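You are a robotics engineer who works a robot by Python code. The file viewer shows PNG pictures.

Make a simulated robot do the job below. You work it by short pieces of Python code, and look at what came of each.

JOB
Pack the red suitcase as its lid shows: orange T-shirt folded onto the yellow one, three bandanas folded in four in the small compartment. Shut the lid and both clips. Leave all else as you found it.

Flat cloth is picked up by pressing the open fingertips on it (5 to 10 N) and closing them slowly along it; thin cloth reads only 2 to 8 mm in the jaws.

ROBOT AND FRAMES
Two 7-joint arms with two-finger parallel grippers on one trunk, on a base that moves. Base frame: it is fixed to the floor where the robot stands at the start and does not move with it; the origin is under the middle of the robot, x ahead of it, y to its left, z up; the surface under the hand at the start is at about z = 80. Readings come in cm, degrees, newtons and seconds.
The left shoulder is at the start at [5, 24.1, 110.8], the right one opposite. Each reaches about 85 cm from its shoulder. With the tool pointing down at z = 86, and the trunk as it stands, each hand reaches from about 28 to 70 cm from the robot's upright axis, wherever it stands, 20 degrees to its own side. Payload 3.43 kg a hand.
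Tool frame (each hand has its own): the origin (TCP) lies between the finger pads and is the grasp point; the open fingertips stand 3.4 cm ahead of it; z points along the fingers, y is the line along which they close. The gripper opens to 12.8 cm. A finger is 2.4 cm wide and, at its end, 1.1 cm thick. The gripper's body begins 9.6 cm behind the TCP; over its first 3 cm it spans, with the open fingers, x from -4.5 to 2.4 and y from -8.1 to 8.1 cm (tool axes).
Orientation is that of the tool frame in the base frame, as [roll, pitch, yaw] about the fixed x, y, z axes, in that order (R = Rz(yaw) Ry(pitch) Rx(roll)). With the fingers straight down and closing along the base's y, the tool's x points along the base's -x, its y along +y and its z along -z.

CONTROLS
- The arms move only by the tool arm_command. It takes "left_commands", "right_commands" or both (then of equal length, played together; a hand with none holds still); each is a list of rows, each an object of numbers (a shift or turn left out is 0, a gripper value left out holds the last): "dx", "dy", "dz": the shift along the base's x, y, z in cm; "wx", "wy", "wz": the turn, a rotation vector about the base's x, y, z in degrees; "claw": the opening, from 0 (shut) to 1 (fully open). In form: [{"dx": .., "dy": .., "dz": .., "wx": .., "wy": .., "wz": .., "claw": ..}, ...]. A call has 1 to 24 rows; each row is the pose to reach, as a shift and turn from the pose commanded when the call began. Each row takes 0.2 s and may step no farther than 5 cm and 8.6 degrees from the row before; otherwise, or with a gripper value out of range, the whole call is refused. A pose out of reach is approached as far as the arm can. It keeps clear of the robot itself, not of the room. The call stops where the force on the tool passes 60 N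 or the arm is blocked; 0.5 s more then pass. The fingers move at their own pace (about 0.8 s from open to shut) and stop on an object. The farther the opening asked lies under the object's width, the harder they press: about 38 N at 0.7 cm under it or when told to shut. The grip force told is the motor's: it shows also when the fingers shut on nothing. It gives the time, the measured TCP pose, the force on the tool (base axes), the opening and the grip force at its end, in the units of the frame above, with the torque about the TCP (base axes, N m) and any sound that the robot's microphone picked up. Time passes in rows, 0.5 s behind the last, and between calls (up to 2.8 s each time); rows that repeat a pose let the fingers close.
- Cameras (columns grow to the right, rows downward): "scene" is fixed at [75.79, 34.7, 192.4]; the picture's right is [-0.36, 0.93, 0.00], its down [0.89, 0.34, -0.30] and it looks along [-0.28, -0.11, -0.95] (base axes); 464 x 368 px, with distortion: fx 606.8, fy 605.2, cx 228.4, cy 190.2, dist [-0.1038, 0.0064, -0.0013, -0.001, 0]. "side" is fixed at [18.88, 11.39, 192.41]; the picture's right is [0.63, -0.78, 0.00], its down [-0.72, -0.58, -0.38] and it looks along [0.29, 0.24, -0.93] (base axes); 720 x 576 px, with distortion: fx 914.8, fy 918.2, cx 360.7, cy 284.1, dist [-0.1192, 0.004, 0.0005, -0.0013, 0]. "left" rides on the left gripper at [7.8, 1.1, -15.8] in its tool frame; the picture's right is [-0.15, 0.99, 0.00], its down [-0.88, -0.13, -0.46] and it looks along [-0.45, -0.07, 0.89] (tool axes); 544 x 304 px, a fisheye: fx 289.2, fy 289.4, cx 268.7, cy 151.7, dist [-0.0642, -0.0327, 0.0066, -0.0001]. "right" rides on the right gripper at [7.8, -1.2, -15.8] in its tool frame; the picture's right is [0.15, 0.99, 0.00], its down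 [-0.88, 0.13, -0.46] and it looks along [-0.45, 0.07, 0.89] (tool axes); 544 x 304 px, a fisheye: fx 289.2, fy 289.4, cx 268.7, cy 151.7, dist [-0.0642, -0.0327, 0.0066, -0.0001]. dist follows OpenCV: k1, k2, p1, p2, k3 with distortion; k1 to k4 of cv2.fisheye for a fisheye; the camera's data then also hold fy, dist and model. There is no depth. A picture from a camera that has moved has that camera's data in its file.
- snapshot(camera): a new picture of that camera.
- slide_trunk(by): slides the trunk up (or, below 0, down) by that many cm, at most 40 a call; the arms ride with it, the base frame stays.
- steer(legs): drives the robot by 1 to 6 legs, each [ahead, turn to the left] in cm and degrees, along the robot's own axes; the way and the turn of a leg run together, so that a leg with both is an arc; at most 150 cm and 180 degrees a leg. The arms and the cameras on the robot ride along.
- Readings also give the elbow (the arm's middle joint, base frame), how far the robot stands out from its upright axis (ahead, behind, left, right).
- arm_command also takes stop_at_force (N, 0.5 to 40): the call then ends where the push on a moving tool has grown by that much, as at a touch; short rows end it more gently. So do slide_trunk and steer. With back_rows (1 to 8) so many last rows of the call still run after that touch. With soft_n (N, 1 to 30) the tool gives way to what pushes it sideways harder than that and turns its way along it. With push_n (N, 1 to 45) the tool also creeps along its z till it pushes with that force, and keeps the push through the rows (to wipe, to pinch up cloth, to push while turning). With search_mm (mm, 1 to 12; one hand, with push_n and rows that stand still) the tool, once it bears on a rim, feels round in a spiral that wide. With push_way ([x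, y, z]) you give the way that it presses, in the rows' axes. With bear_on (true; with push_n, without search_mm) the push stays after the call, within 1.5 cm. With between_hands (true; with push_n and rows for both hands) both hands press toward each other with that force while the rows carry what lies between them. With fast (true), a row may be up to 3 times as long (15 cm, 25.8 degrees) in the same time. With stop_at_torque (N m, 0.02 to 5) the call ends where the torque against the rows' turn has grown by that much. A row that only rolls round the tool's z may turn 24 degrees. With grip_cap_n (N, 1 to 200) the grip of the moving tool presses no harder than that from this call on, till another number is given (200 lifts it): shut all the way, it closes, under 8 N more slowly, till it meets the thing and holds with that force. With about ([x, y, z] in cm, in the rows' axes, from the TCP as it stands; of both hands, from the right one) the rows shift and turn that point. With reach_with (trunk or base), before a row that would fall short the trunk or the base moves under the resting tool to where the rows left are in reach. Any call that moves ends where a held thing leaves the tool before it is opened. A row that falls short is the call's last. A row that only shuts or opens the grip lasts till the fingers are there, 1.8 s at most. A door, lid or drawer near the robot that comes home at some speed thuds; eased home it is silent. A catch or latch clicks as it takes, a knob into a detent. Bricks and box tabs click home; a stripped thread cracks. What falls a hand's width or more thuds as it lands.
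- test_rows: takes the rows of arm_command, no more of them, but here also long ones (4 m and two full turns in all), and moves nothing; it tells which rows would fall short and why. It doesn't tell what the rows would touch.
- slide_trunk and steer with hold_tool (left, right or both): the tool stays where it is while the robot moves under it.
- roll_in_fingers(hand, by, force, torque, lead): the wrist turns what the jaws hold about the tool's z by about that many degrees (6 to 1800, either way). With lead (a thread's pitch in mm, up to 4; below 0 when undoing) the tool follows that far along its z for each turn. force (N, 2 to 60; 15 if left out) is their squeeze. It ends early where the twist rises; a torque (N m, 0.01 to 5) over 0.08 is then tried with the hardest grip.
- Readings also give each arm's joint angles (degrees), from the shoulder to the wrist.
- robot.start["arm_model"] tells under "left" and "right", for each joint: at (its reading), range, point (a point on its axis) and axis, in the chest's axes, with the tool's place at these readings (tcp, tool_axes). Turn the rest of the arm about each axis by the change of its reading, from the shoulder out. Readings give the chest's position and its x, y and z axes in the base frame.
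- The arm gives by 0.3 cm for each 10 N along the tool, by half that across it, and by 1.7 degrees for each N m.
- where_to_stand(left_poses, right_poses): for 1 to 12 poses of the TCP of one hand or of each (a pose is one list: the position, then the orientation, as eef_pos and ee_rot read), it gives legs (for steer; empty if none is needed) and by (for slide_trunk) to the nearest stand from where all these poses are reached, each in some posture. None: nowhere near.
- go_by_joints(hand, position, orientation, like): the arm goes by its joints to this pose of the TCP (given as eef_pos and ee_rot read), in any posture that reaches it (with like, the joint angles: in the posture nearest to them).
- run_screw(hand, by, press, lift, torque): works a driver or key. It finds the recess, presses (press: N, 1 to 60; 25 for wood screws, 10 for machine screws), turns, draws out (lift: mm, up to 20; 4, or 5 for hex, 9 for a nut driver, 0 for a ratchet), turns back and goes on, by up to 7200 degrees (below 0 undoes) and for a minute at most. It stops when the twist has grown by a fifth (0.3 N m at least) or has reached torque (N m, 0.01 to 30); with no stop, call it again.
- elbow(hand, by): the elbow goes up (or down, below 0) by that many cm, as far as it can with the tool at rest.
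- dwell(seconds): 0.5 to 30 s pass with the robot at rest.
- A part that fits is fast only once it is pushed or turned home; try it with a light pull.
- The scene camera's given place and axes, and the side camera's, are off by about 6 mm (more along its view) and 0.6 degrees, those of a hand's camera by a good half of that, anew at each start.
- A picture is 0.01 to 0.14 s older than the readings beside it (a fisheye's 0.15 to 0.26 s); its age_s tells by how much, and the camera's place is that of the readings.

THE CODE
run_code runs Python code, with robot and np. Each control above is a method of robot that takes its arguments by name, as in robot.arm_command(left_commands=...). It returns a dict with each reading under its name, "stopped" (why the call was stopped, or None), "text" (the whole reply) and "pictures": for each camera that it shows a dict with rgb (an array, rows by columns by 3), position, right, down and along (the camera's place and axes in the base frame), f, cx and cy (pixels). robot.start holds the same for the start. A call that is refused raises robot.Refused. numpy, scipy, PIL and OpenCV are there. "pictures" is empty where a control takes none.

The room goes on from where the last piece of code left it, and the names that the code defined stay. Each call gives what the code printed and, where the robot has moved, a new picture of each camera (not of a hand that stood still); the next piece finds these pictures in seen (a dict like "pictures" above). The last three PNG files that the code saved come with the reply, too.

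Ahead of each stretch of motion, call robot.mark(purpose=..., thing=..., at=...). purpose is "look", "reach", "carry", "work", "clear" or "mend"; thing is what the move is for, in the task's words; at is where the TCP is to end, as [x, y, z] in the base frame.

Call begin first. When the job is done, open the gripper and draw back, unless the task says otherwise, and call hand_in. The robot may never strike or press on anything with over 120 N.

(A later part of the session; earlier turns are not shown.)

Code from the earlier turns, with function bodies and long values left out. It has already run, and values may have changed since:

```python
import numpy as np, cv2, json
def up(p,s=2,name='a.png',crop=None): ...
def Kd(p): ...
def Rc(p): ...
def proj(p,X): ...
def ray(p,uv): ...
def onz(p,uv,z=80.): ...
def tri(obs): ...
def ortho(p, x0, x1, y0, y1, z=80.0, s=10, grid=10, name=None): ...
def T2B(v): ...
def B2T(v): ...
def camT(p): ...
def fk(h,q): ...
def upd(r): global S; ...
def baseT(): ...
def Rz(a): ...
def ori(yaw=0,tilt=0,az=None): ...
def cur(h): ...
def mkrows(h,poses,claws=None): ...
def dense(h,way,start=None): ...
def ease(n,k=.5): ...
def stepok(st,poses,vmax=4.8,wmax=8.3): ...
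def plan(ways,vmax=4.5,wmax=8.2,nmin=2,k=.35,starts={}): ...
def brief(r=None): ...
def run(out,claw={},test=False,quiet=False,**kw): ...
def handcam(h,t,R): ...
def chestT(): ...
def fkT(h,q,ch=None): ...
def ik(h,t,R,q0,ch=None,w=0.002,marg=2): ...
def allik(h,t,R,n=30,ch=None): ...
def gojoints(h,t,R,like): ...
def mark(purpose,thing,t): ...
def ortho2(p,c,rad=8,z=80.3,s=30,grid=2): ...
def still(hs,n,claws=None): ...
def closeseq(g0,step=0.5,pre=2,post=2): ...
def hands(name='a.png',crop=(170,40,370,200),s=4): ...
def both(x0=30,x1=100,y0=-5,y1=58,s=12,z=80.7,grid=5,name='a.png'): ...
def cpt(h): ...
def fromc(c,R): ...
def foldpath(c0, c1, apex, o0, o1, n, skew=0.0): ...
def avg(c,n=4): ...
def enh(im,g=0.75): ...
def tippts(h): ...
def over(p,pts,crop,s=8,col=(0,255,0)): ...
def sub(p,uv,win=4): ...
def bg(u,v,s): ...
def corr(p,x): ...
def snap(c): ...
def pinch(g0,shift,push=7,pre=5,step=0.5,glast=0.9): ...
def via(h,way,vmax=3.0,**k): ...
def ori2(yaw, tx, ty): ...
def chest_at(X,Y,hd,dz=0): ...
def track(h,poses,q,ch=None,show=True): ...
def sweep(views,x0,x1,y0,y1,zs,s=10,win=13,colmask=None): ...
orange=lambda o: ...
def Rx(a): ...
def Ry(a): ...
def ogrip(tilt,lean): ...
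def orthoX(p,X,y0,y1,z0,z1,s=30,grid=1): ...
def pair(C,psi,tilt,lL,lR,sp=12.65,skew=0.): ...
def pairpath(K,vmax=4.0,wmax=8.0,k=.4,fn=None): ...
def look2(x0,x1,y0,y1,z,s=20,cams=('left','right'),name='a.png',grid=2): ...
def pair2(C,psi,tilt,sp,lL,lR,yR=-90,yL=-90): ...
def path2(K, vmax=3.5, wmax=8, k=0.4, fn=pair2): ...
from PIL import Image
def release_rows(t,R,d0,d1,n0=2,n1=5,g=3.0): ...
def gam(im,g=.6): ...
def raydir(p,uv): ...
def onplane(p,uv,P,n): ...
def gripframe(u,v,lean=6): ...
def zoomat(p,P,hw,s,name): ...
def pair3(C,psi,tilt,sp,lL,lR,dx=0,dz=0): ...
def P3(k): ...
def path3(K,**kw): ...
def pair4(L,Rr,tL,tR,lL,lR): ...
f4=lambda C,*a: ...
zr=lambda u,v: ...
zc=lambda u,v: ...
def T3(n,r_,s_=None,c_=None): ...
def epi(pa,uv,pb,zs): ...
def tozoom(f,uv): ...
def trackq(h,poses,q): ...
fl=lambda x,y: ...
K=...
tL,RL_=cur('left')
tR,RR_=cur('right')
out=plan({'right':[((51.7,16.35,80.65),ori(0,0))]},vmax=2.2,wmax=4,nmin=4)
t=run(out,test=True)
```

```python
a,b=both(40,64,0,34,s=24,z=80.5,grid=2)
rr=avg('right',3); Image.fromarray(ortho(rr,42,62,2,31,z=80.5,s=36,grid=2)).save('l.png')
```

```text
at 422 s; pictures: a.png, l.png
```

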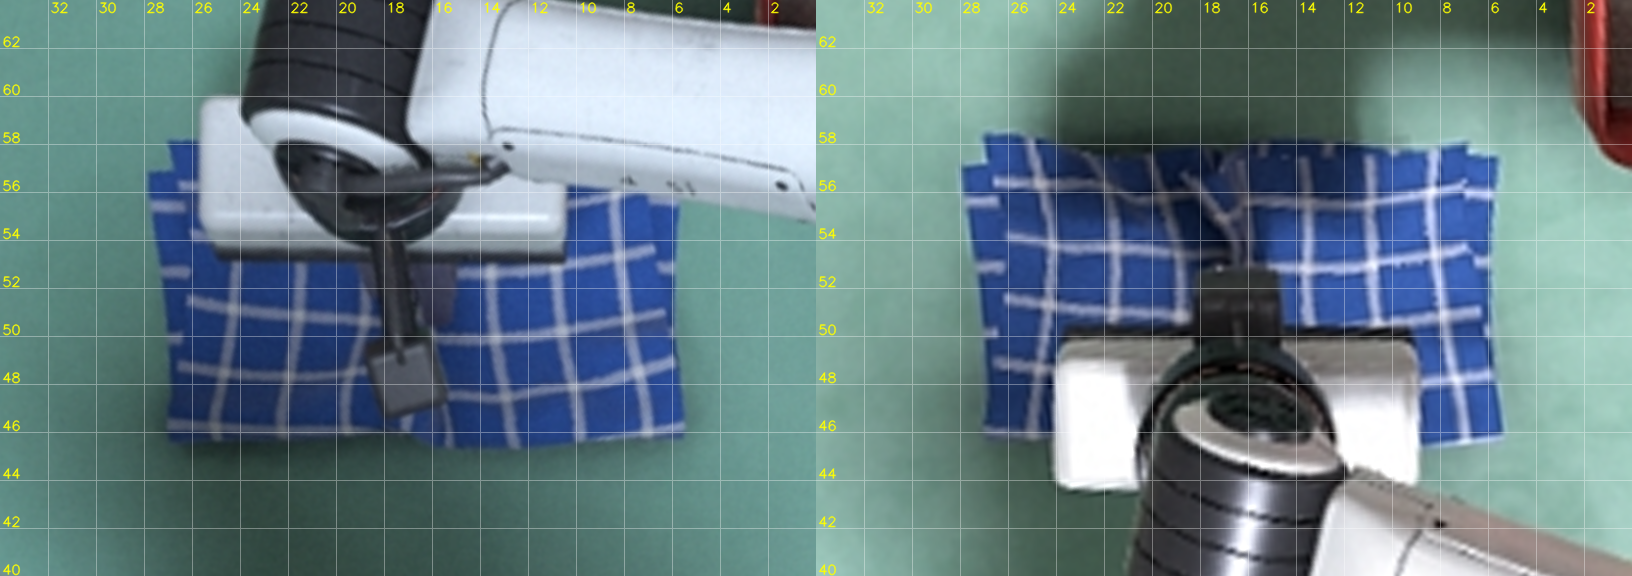

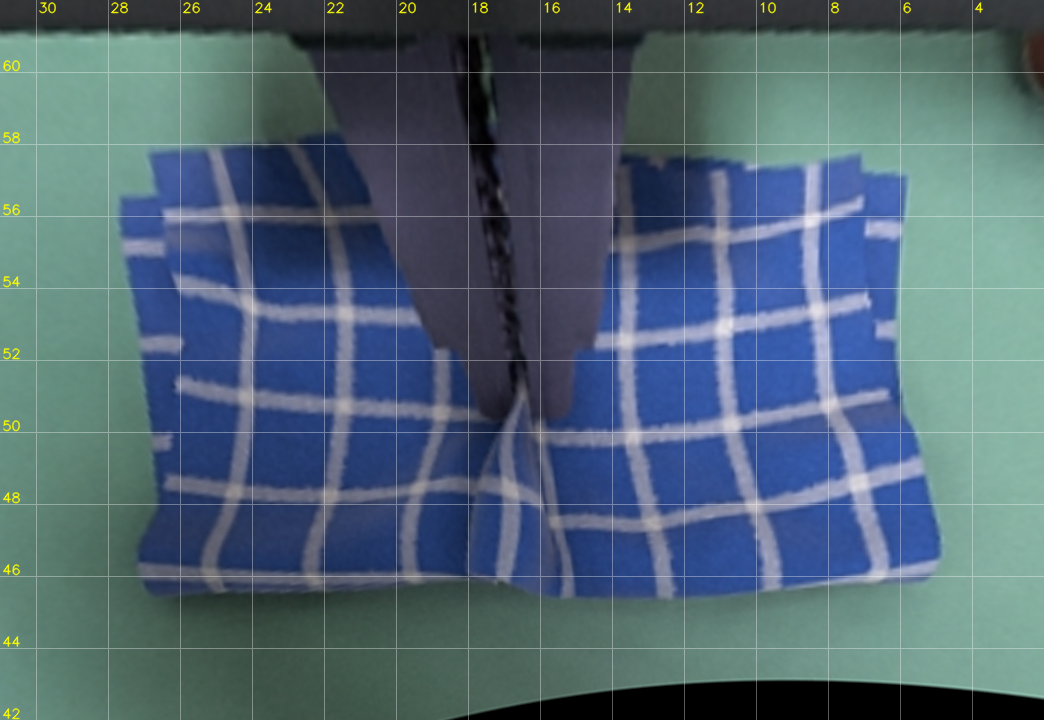

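```python
out=plan({'right':[((51.7,16.3,86),ori(0,0)),((52,15.5,94),ori(0,2,90))]},vmax=1.8,wmax=4,nmin=4)
mark('work','fold the blue bandana in four',(52,15.5,94))
r=run(out)
a=snap('side'); b=snap('scene'); l=snap('left')
fa=zoomat(a,(52,15.5,88),80,6,'za.png'); fb=zoomat(b,(52,15.5,88),60,8,'zb.png'); hands('l.png',crop=(150,20,390,240),s=3.5)
```

```text
stopped: None | t 424.7
left tip [53.92 38.01 95.  ] tilt 12 az -90 y [1.   0.01 0.  ] F [ 0.6 -1.2 -2.2] gap 2.97 grip 0.0 q [122.3, 72.8, -107.8, 108.8, 111.8, -91.4, -46.9]
right tip [51.94 15.39 93.7 ] tilt 2 az 94 y [-0.01  1.    0.03] F [-0.1 -0.8 -1.5] gap 0.26 grip 16.2 q [110.5, -2.8, -96.0, 78.8, -68.0, 85.9, -106.6]
right joints allow a turn about the tool's z of: [230.0, -70.0]
at 425 s; pictures: scene, right, side, za.png, zb.png, l.png
```

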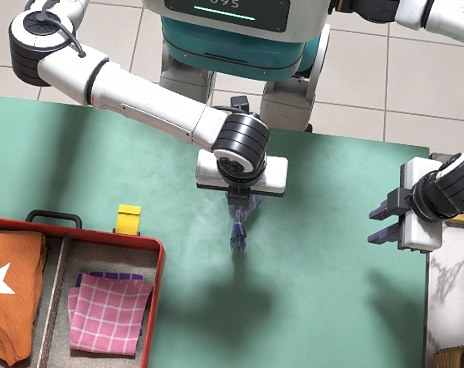

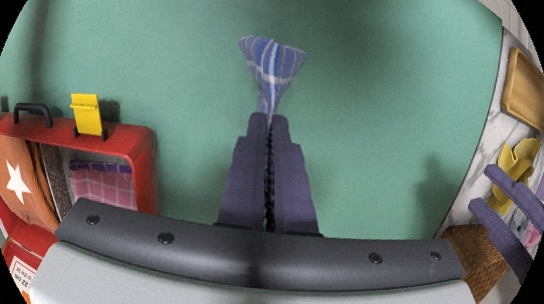

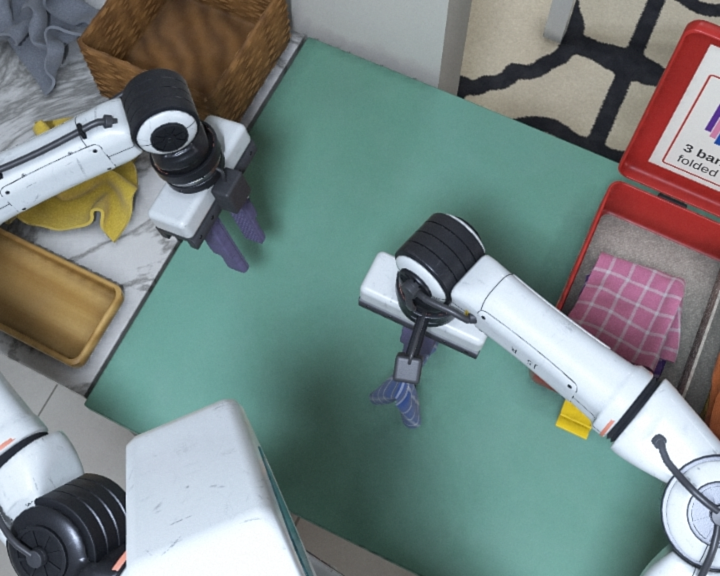

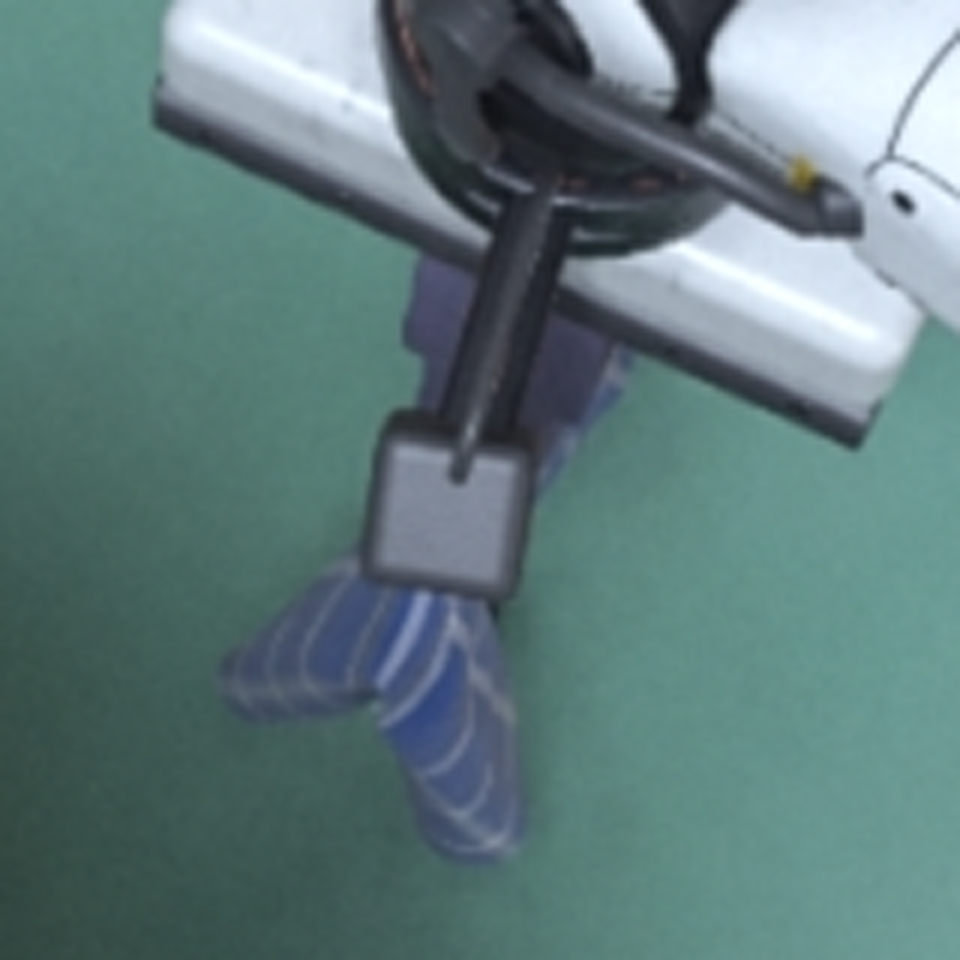

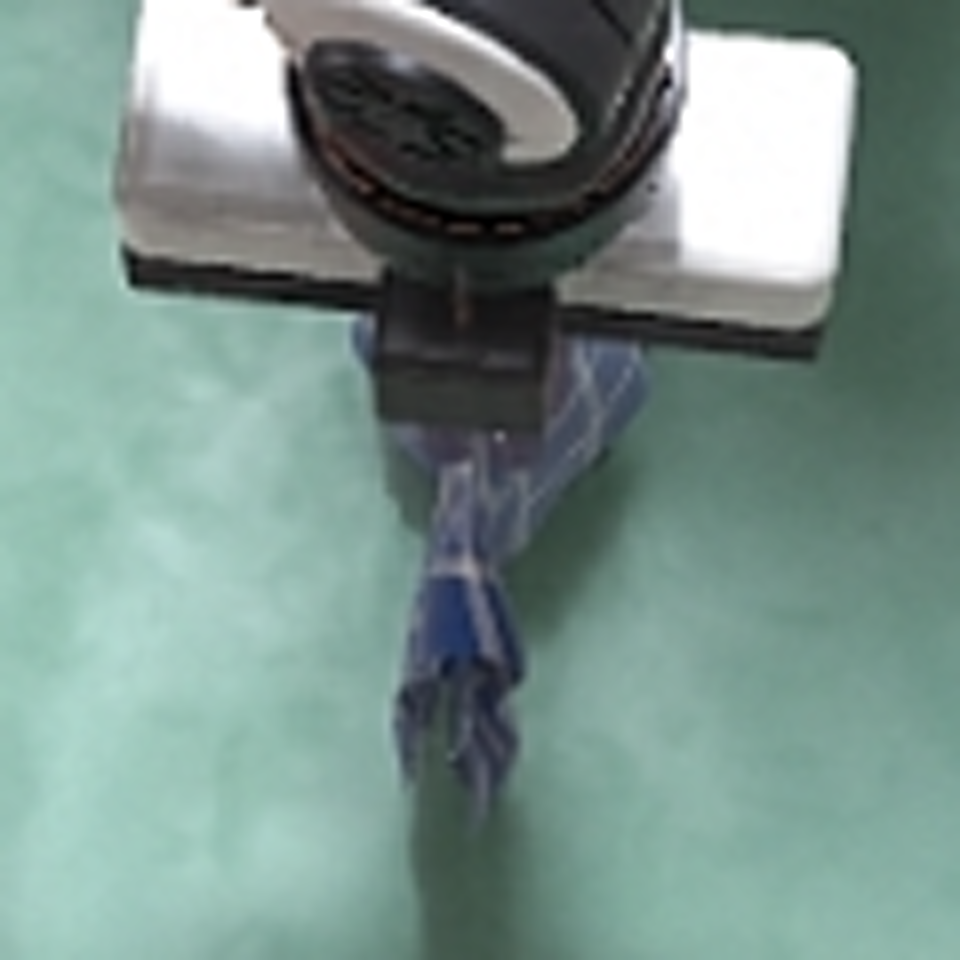

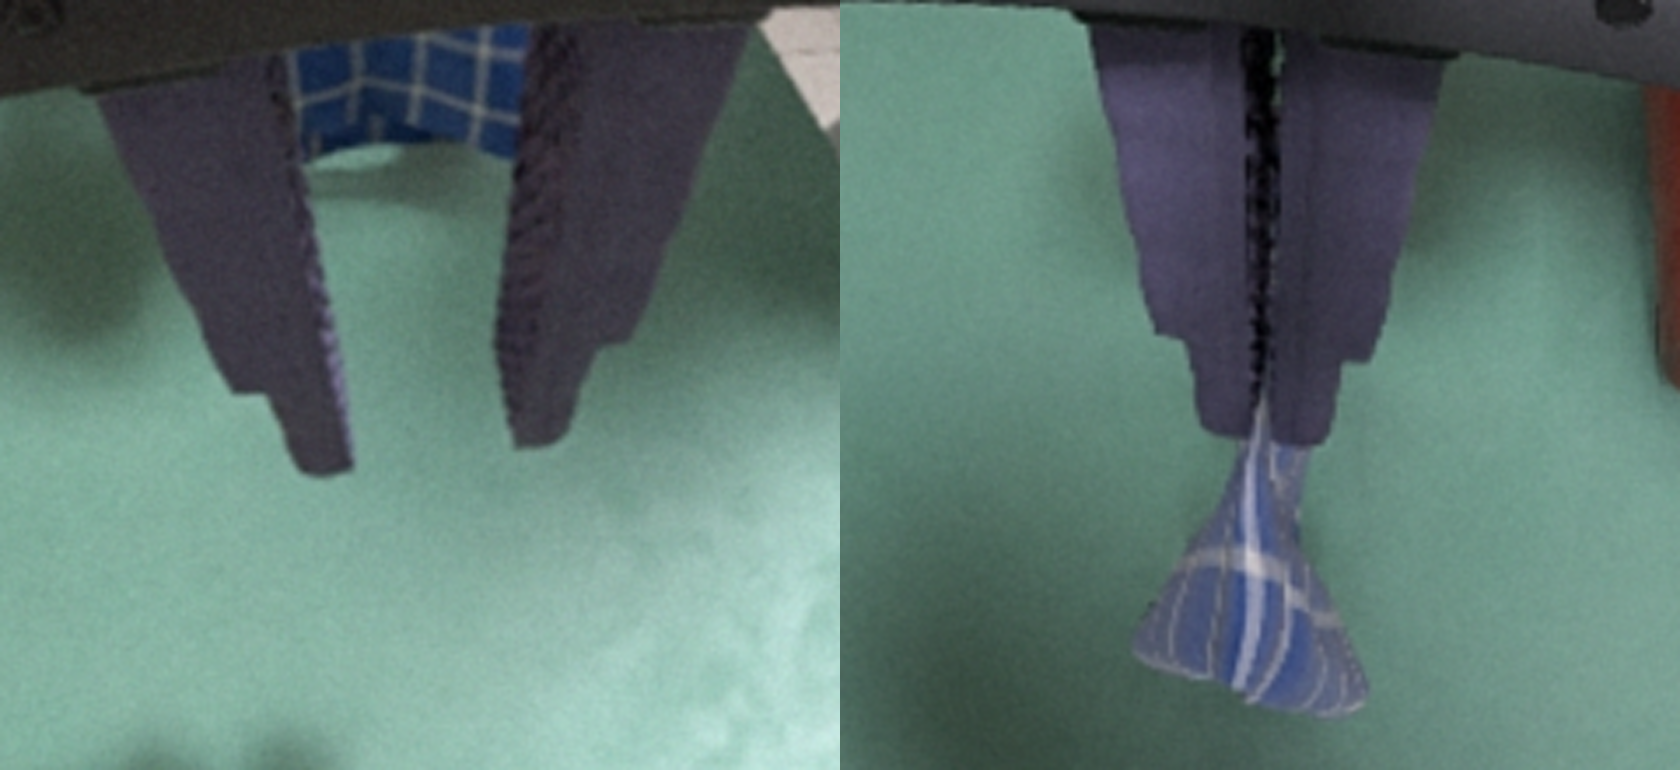

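```python
way=[((55.5,11.5,100.3),ori(-20,6,30)),((66,0,102),ori(-62,22,5)),((73.5,-5.8,99.5),ori(-86,34,0)),((75.5,-6.2,96.2),ori(-90,38,0))]
out=plan({'right':way},vmax=3,wmax=7)
t=run(out,test=True)
if 'every row' in t['text']:
    mark('carry','blue bandana',(68,-6.2,84)); r=run(out)
```

```text
17 rows: every row is in reach
stopped: None | t 429.1
left tip [53.95 38.   95.02] tilt 12 az -90 y [1.   0.01 0.  ] F [-0.6 -0.5 -1. ] gap 2.97 grip 0.0 q [122.3, 72.8, -107.8, 108.8, 111.8, -91.4, -46.9]
right tip [75.5  -6.15 96.12] tilt 38 az -0 y [ 0.78 -0.    0.62] F [-0.5 -0.5  1.3] gap 0.25 grip 16.4 q [115.5, 22.8, -115.1, 86.1, -99.6, 56.4, -26.7]
right joints allow a turn about the tool's z of: [200.0, -140.0]
at 429 s; pictures: scene, right, side
```

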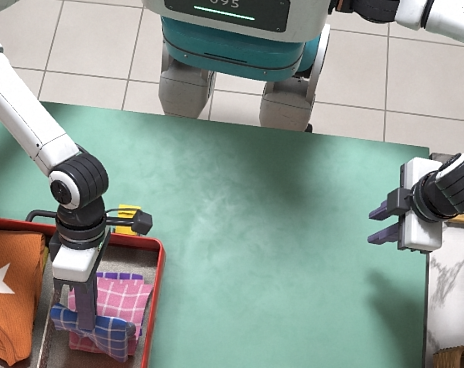

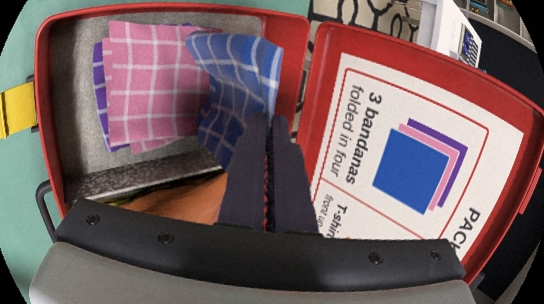

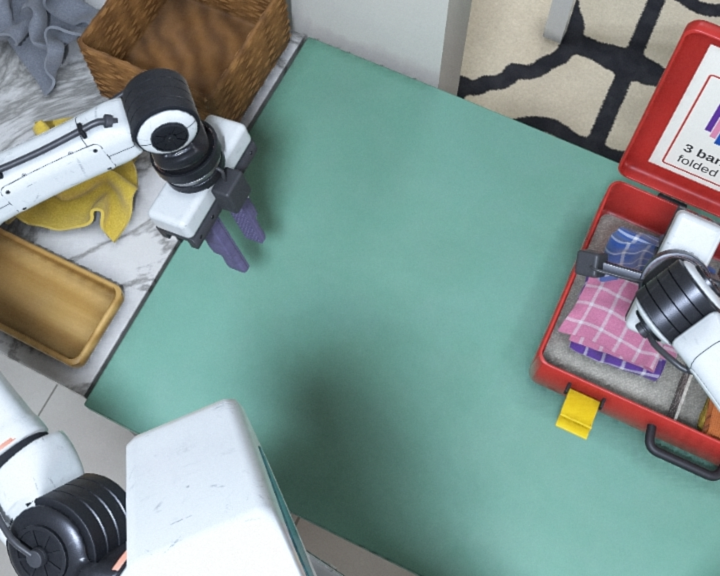

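```python
a=avg('side',2); b=avg('scene',2); rr=avg('right',2)
fa=zoomat(a,(75,-5,88),80,6,'za.png'); fb=zoomat(b,(76,-5,88),60,8,'zb.png'); fr=zoomat(rr,(77,-3,88),100,5,'l.png')
```

```text
at 430 s; pictures: za.png, zb.png, l.png
```

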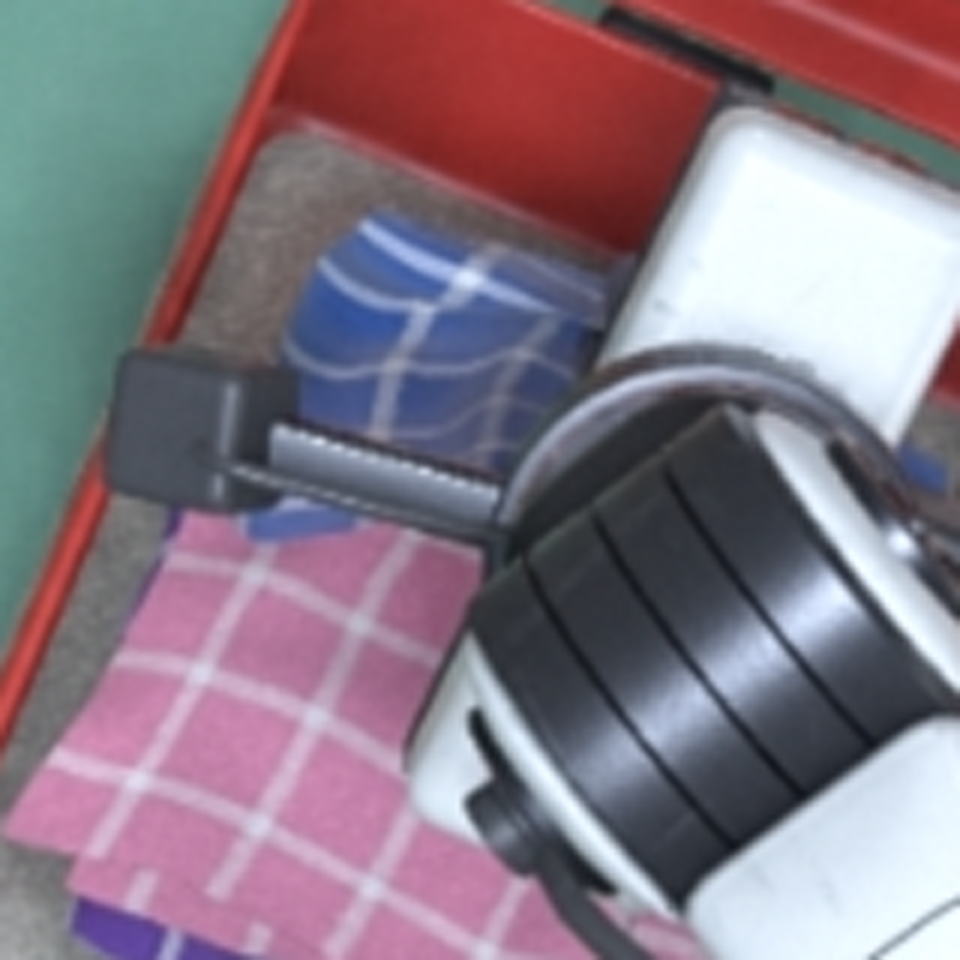

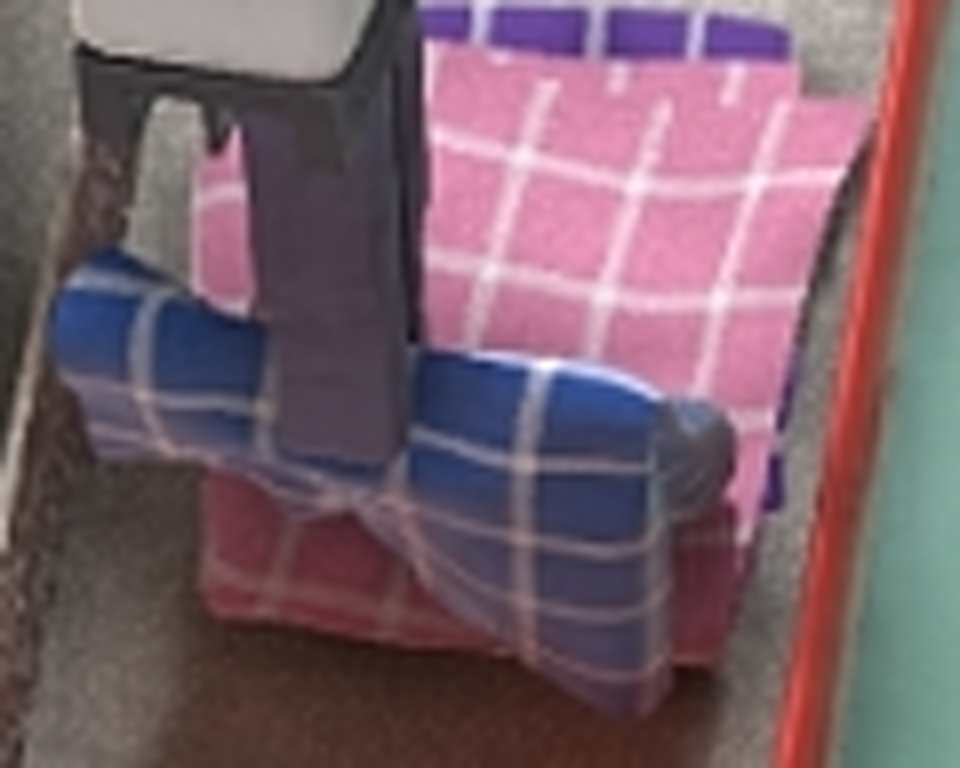

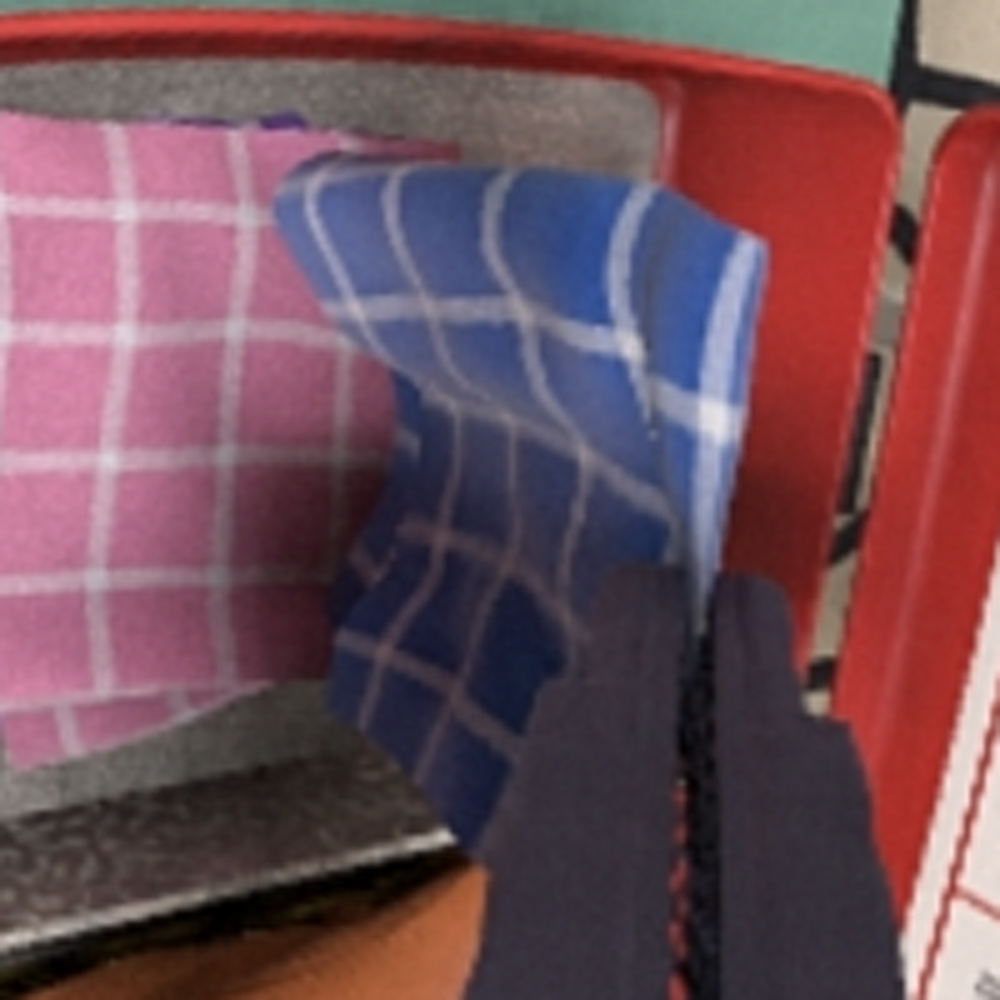

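```python
print('near tube end',tri([(a,fa(255,535)),(rr,fr(280,195))]))
print('near tube end',tri([(b,fb(730,440)),(rr,fr(310,160))]))
for nm,uv in [('near mid',(415,440)),('near free1',(345,555)),('near free corner',(332,712))]:
    print(nm,[onz(rr,fr(*uv),z).round(1).tolist() for z in (84,85,86)])
print('far tube end',[onz(b,fb(635,712),z).round(1).tolist() for z in (85,86,87)])
print('pink far corners',tri([(b,fb(718,662)),(rr,fr(458,148))]))
```

```text
near tube end (array([74.96480513, -1.62688648, 81.53146475]), [0.03, 0.03])
near tube end (array([74.13989151, -0.47020858, 84.85872177]), [0.07, 0.07])
near mid [[77.6, -6.8, 84.0], [77.1, -6.4, 85.0], [76.5, -6.1, 86.0]]
near free1 [[76.1, -9.3, 84.0], [75.6, -8.8, 85.0], [75.1, -8.4, 86.0]]
near free corner [[76.0, -13.0, 84.0], [75.5, -12.5, 85.0], [75.0, -11.9, 86.0]]
far tube end [[80.2, -1.5, 85.0], [80.2, -1.3, 86.0], [80.2, -1.1, 87.0]]
pink far corners (array([78.81800207, -0.37047347, 82.23306459]), [0.09, 0.09])
at 430 s; pictures: none, as the robot has not moved
```

```python
way=[((78.0,-6.1,94.9),ori(-90,40,0)),((76.4,-6.1,93.1),ori(-90,40,0)),((73.2,-6.1,91.0),ori(-90,37,0)),((70.1,-6.1,87.5),ori(-90,33,0)),((68.0,-6.1,84.1),ori(-90,28,0))]
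out=plan({'right':way},vmax=1.5,wmax=5,k=.2)
t=run(out,test=True)
if 'every row' in t['text']: r=run(out)
a=avg('side',2); b=avg('scene',2); rr=avg('right',2)
fb=zoomat(b,(73,-6,84),60,8,'zb.png'); fr=zoomat(rr,(73,-5,83),110,5,'l.png')
```

```text
15 rows: every row is in reach
stopped: None | t 433.5
left tip [53.95 38.   95.01] tilt 12 az -90 y [1.   0.01 0.  ] F [-0.3 -0.8 -0.2] gap 2.97 grip 0.2 q [122.2, 72.8, -107.9, 108.8, 111.7, -91.3, -46.9]
right tip [68.05 -6.16 84.17] tilt 28 az 0 y [ 0.88 -0.    0.47] F [0.5 1.1 1.3] gap 0.25 grip 16.8 q [108.3, 25.7, -119.5, 96.5, -103.3, 55.1, -18.8]
right joints allow a turn about the tool's z of: [200.0, -150.0]
at 434 s; pictures: scene, right, side, zb.png, l.png
```

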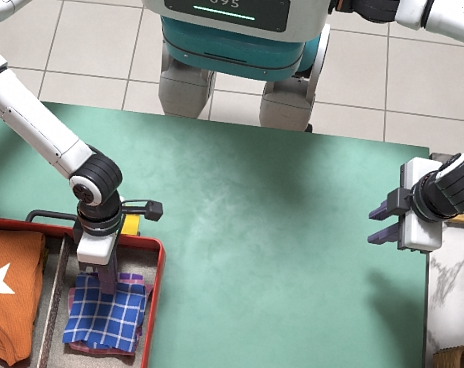

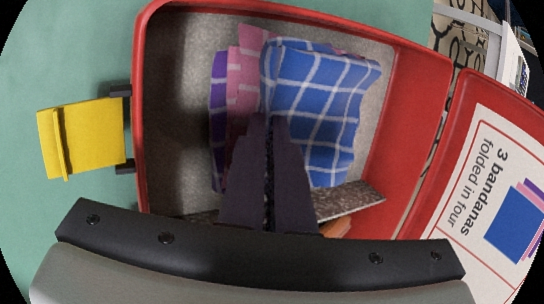

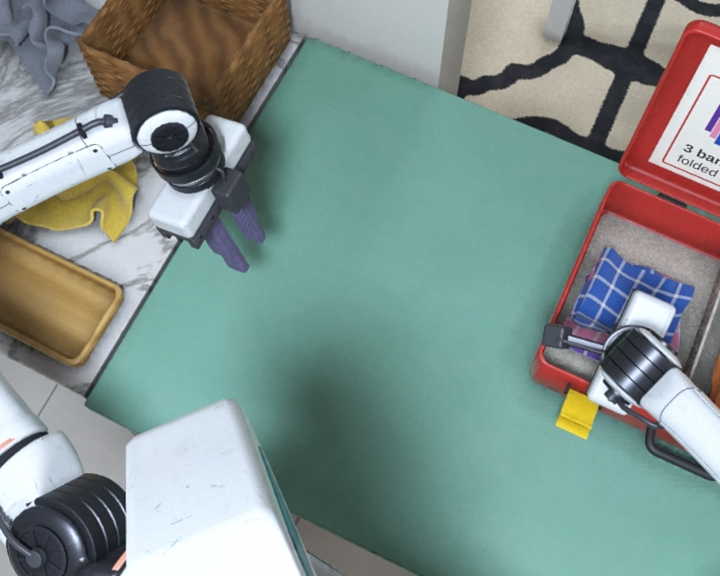

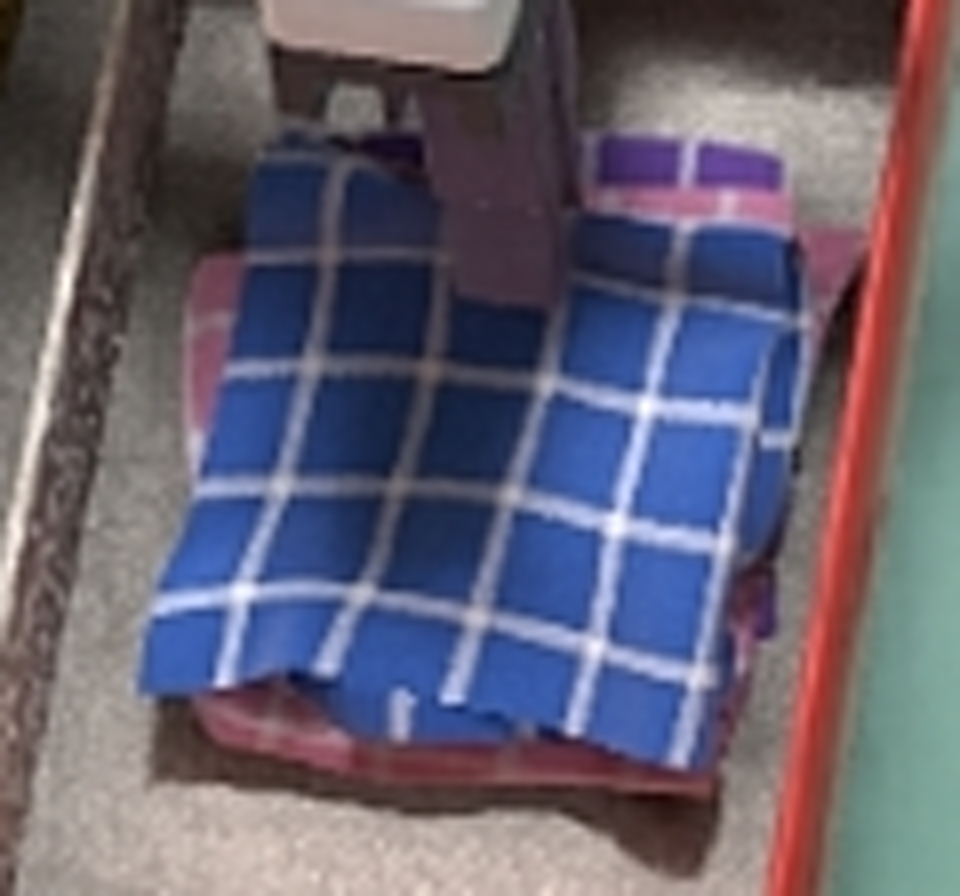

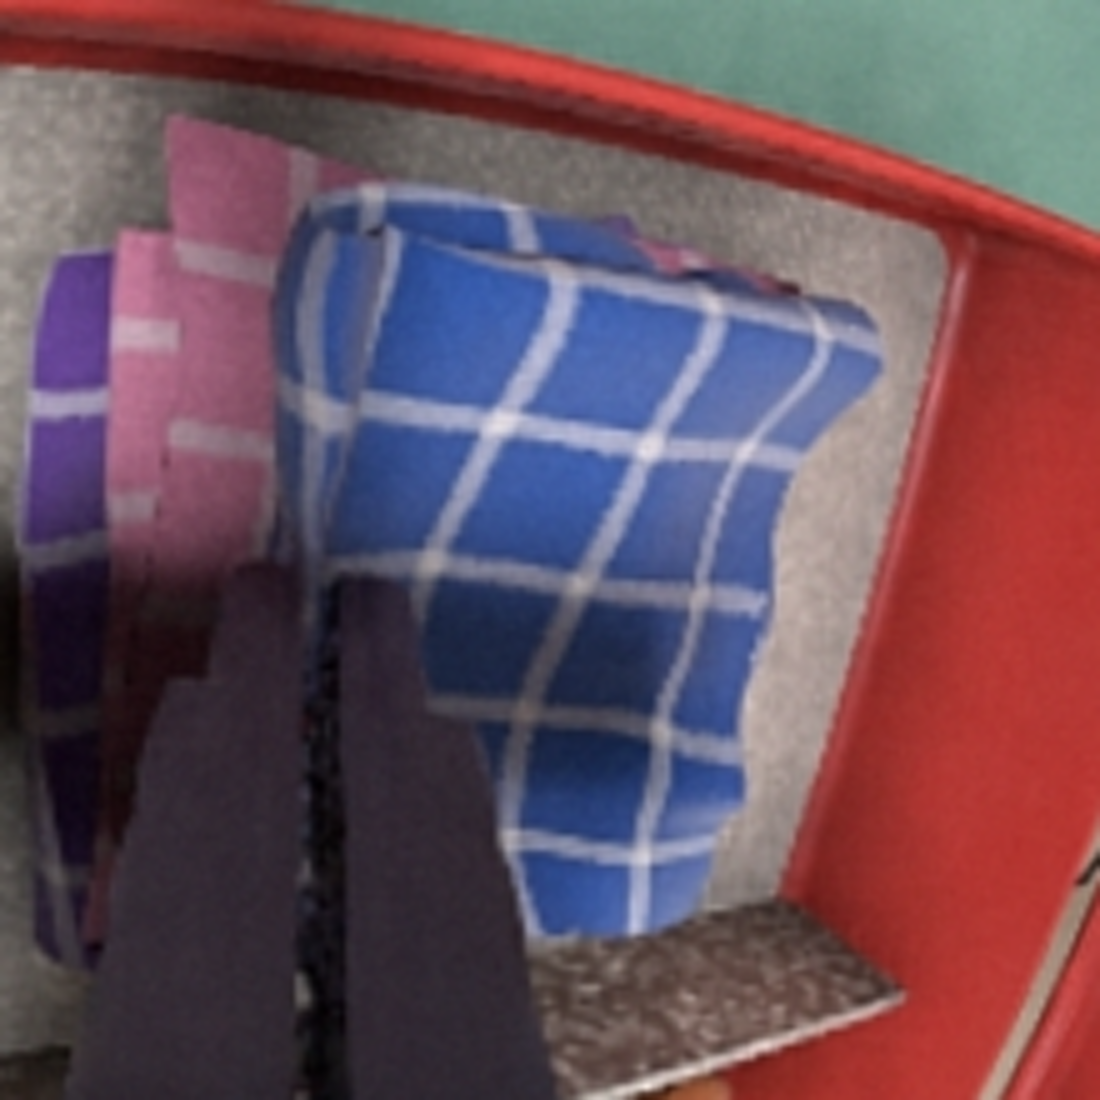

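```python
a=avg('side',5); b=avg('scene',5); rr=avg('right',5)
fa=zoomat(a,(74,-5,84),65,8,'za.png'); fb2=zoomat(b,(74,-3,84),40,13,'zb.png'); Image.fromarray(gam(np.array(Image.open('zb.png')),.7)).save('zb.png')
for nm,ub,ur in [('farL corner',(690,765),(880,365)),('x11',(597,650),(745,452)),('x12',(615,520),(650,445)),('x13',(645,405),(500,425)),('x21',(480,620),(698,597)),('x22',(510,493),(578,585)),('x23',(547,380),(432,567)),('x31',(365,595),(660,735)),('x32',(398,487),(530,712)),('x41',(242,595),(640,855)),('edge2',(455,700),(765,603)),('edge3',(328,672),(740,752))]:
    P,e=tri([(b,fb(*ub)),(rr,fr(*ur))]); print(nm,P.round(1),e)
```

```text
farL corner [78.4 -0.7 84.4] [0.27, 0.27]
x11 [76.2 -3.  83.7] [0.01, 0.01]
x12 [73.4 -2.9 84.4] [0.07, 0.07]
x13 [70.7 -2.8 84. ] [0.02, 0.02]
x21 [75.9 -5.7 83.8] [0.02, 0.02]
x22 [73.1 -5.5 83.8] [0.04, 0.04]
x23 [70.4 -5.2 83.4] [0.01, 0.01]
x31 [75.7 -8.3 83.9] [0.02, 0.02]
x32 [73.2 -8.1 83.2] [0.05, 0.05]
x41 [ 76.1 -11.   83.9] [0.04, 0.04]
edge2 [77.7 -5.9 83.8] [0.03, 0.03]
edge3 [77.5 -8.7 84.4] [0.03, 0.03]
at 434 s; pictures: za.png, zb.png
```

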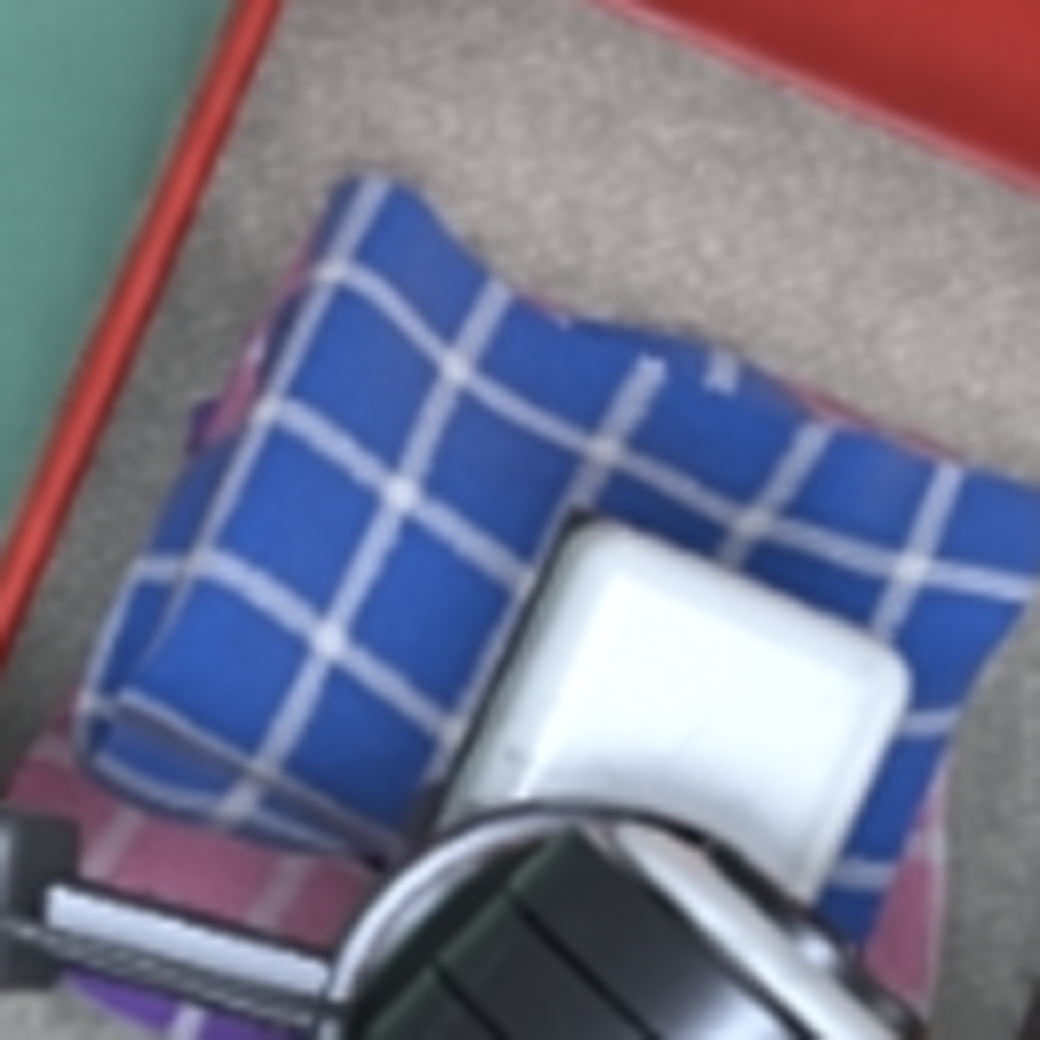

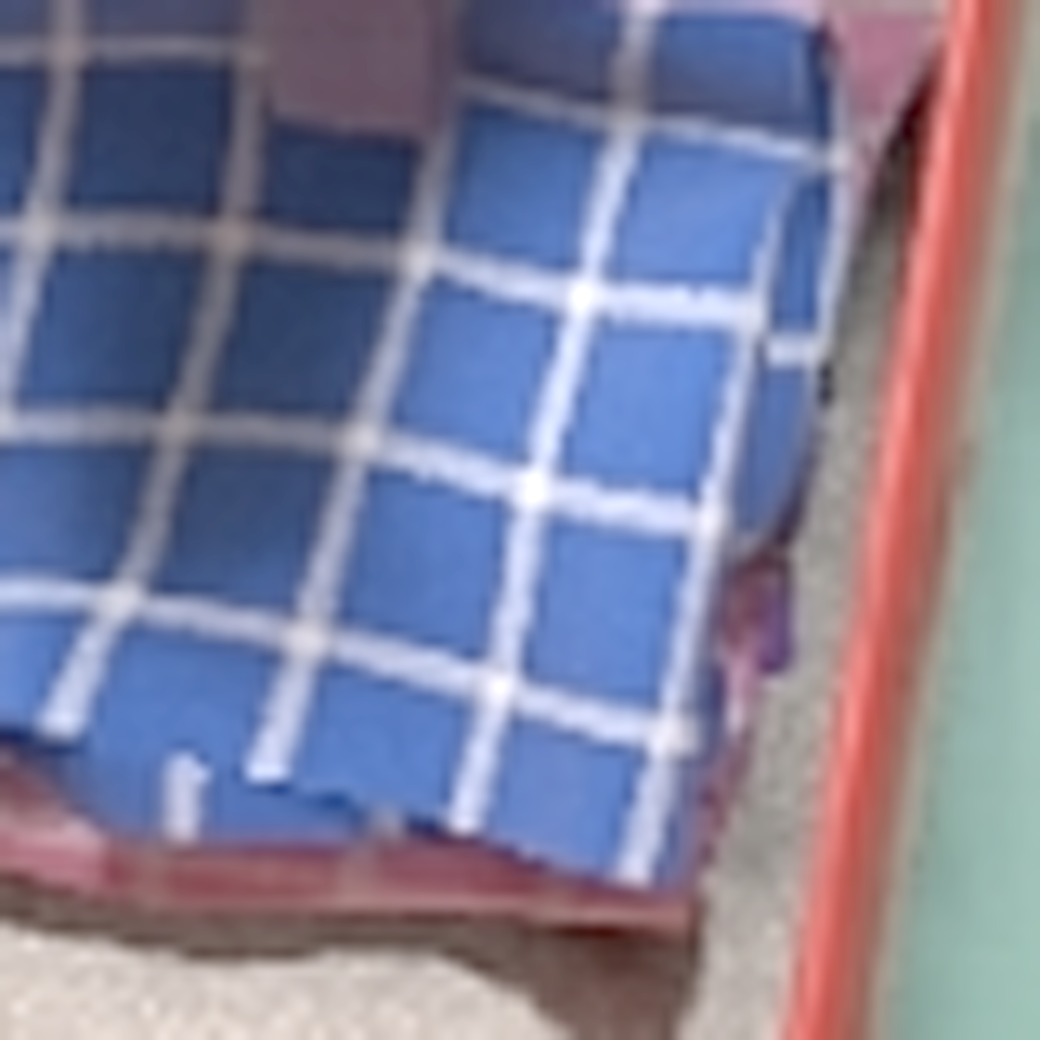

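```python
way=[((70.5,-6.1,89),ori(-90,30,0)),((75.5,-6.1,94.8),ori(-90,32,0)),((80.5,-6.1,95.2),ori(-90,32,0)),((82.0,-6.1,92.7),ori(-90,32,0))]
out=plan({'right':way},vmax=2.0,wmax=5,k=.35)
t=run(out,test=True)
if 'every row' in t['text']:
    mark('mend','blue bandana: lower end tucked under',(82,-6.1,92.7)); r=run(out)
a=avg('side',2); b=avg('scene',2); rr=avg('right',2)
fb=zoomat(b,(78,-6,86),60,8,'zb.png'); fr=zoomat(rr,(80,-5,84),100,5,'l.png'); fa=zoomat(a,(79,-3,86),65,8,'za.png')
```

```text
14 rows: every row is in reach
stopped: None | t 436.9
left tip [53.95 38.01 95.01] tilt 12 az -90 y [1.   0.01 0.  ] F [-0.3 -0.7 -0.8] gap 2.97 grip 0.1 q [122.2, 72.8, -107.8, 108.8, 111.7, -91.3, -46.9]
right tip [81.94 -6.07 92.64] tilt 32 az -0 y [0.85 0.   0.53] F [-1.2  1.8  1.1] gap 0.25 grip 16.6 q [104.7, 11.3, -110.6, 55.7, -88.6, 58.5, -48.9]
right joints allow a turn about the tool's z of: [220.0, -120.0]
at 437 s; pictures: scene, right, side, zb.png, l.png, za.png
```

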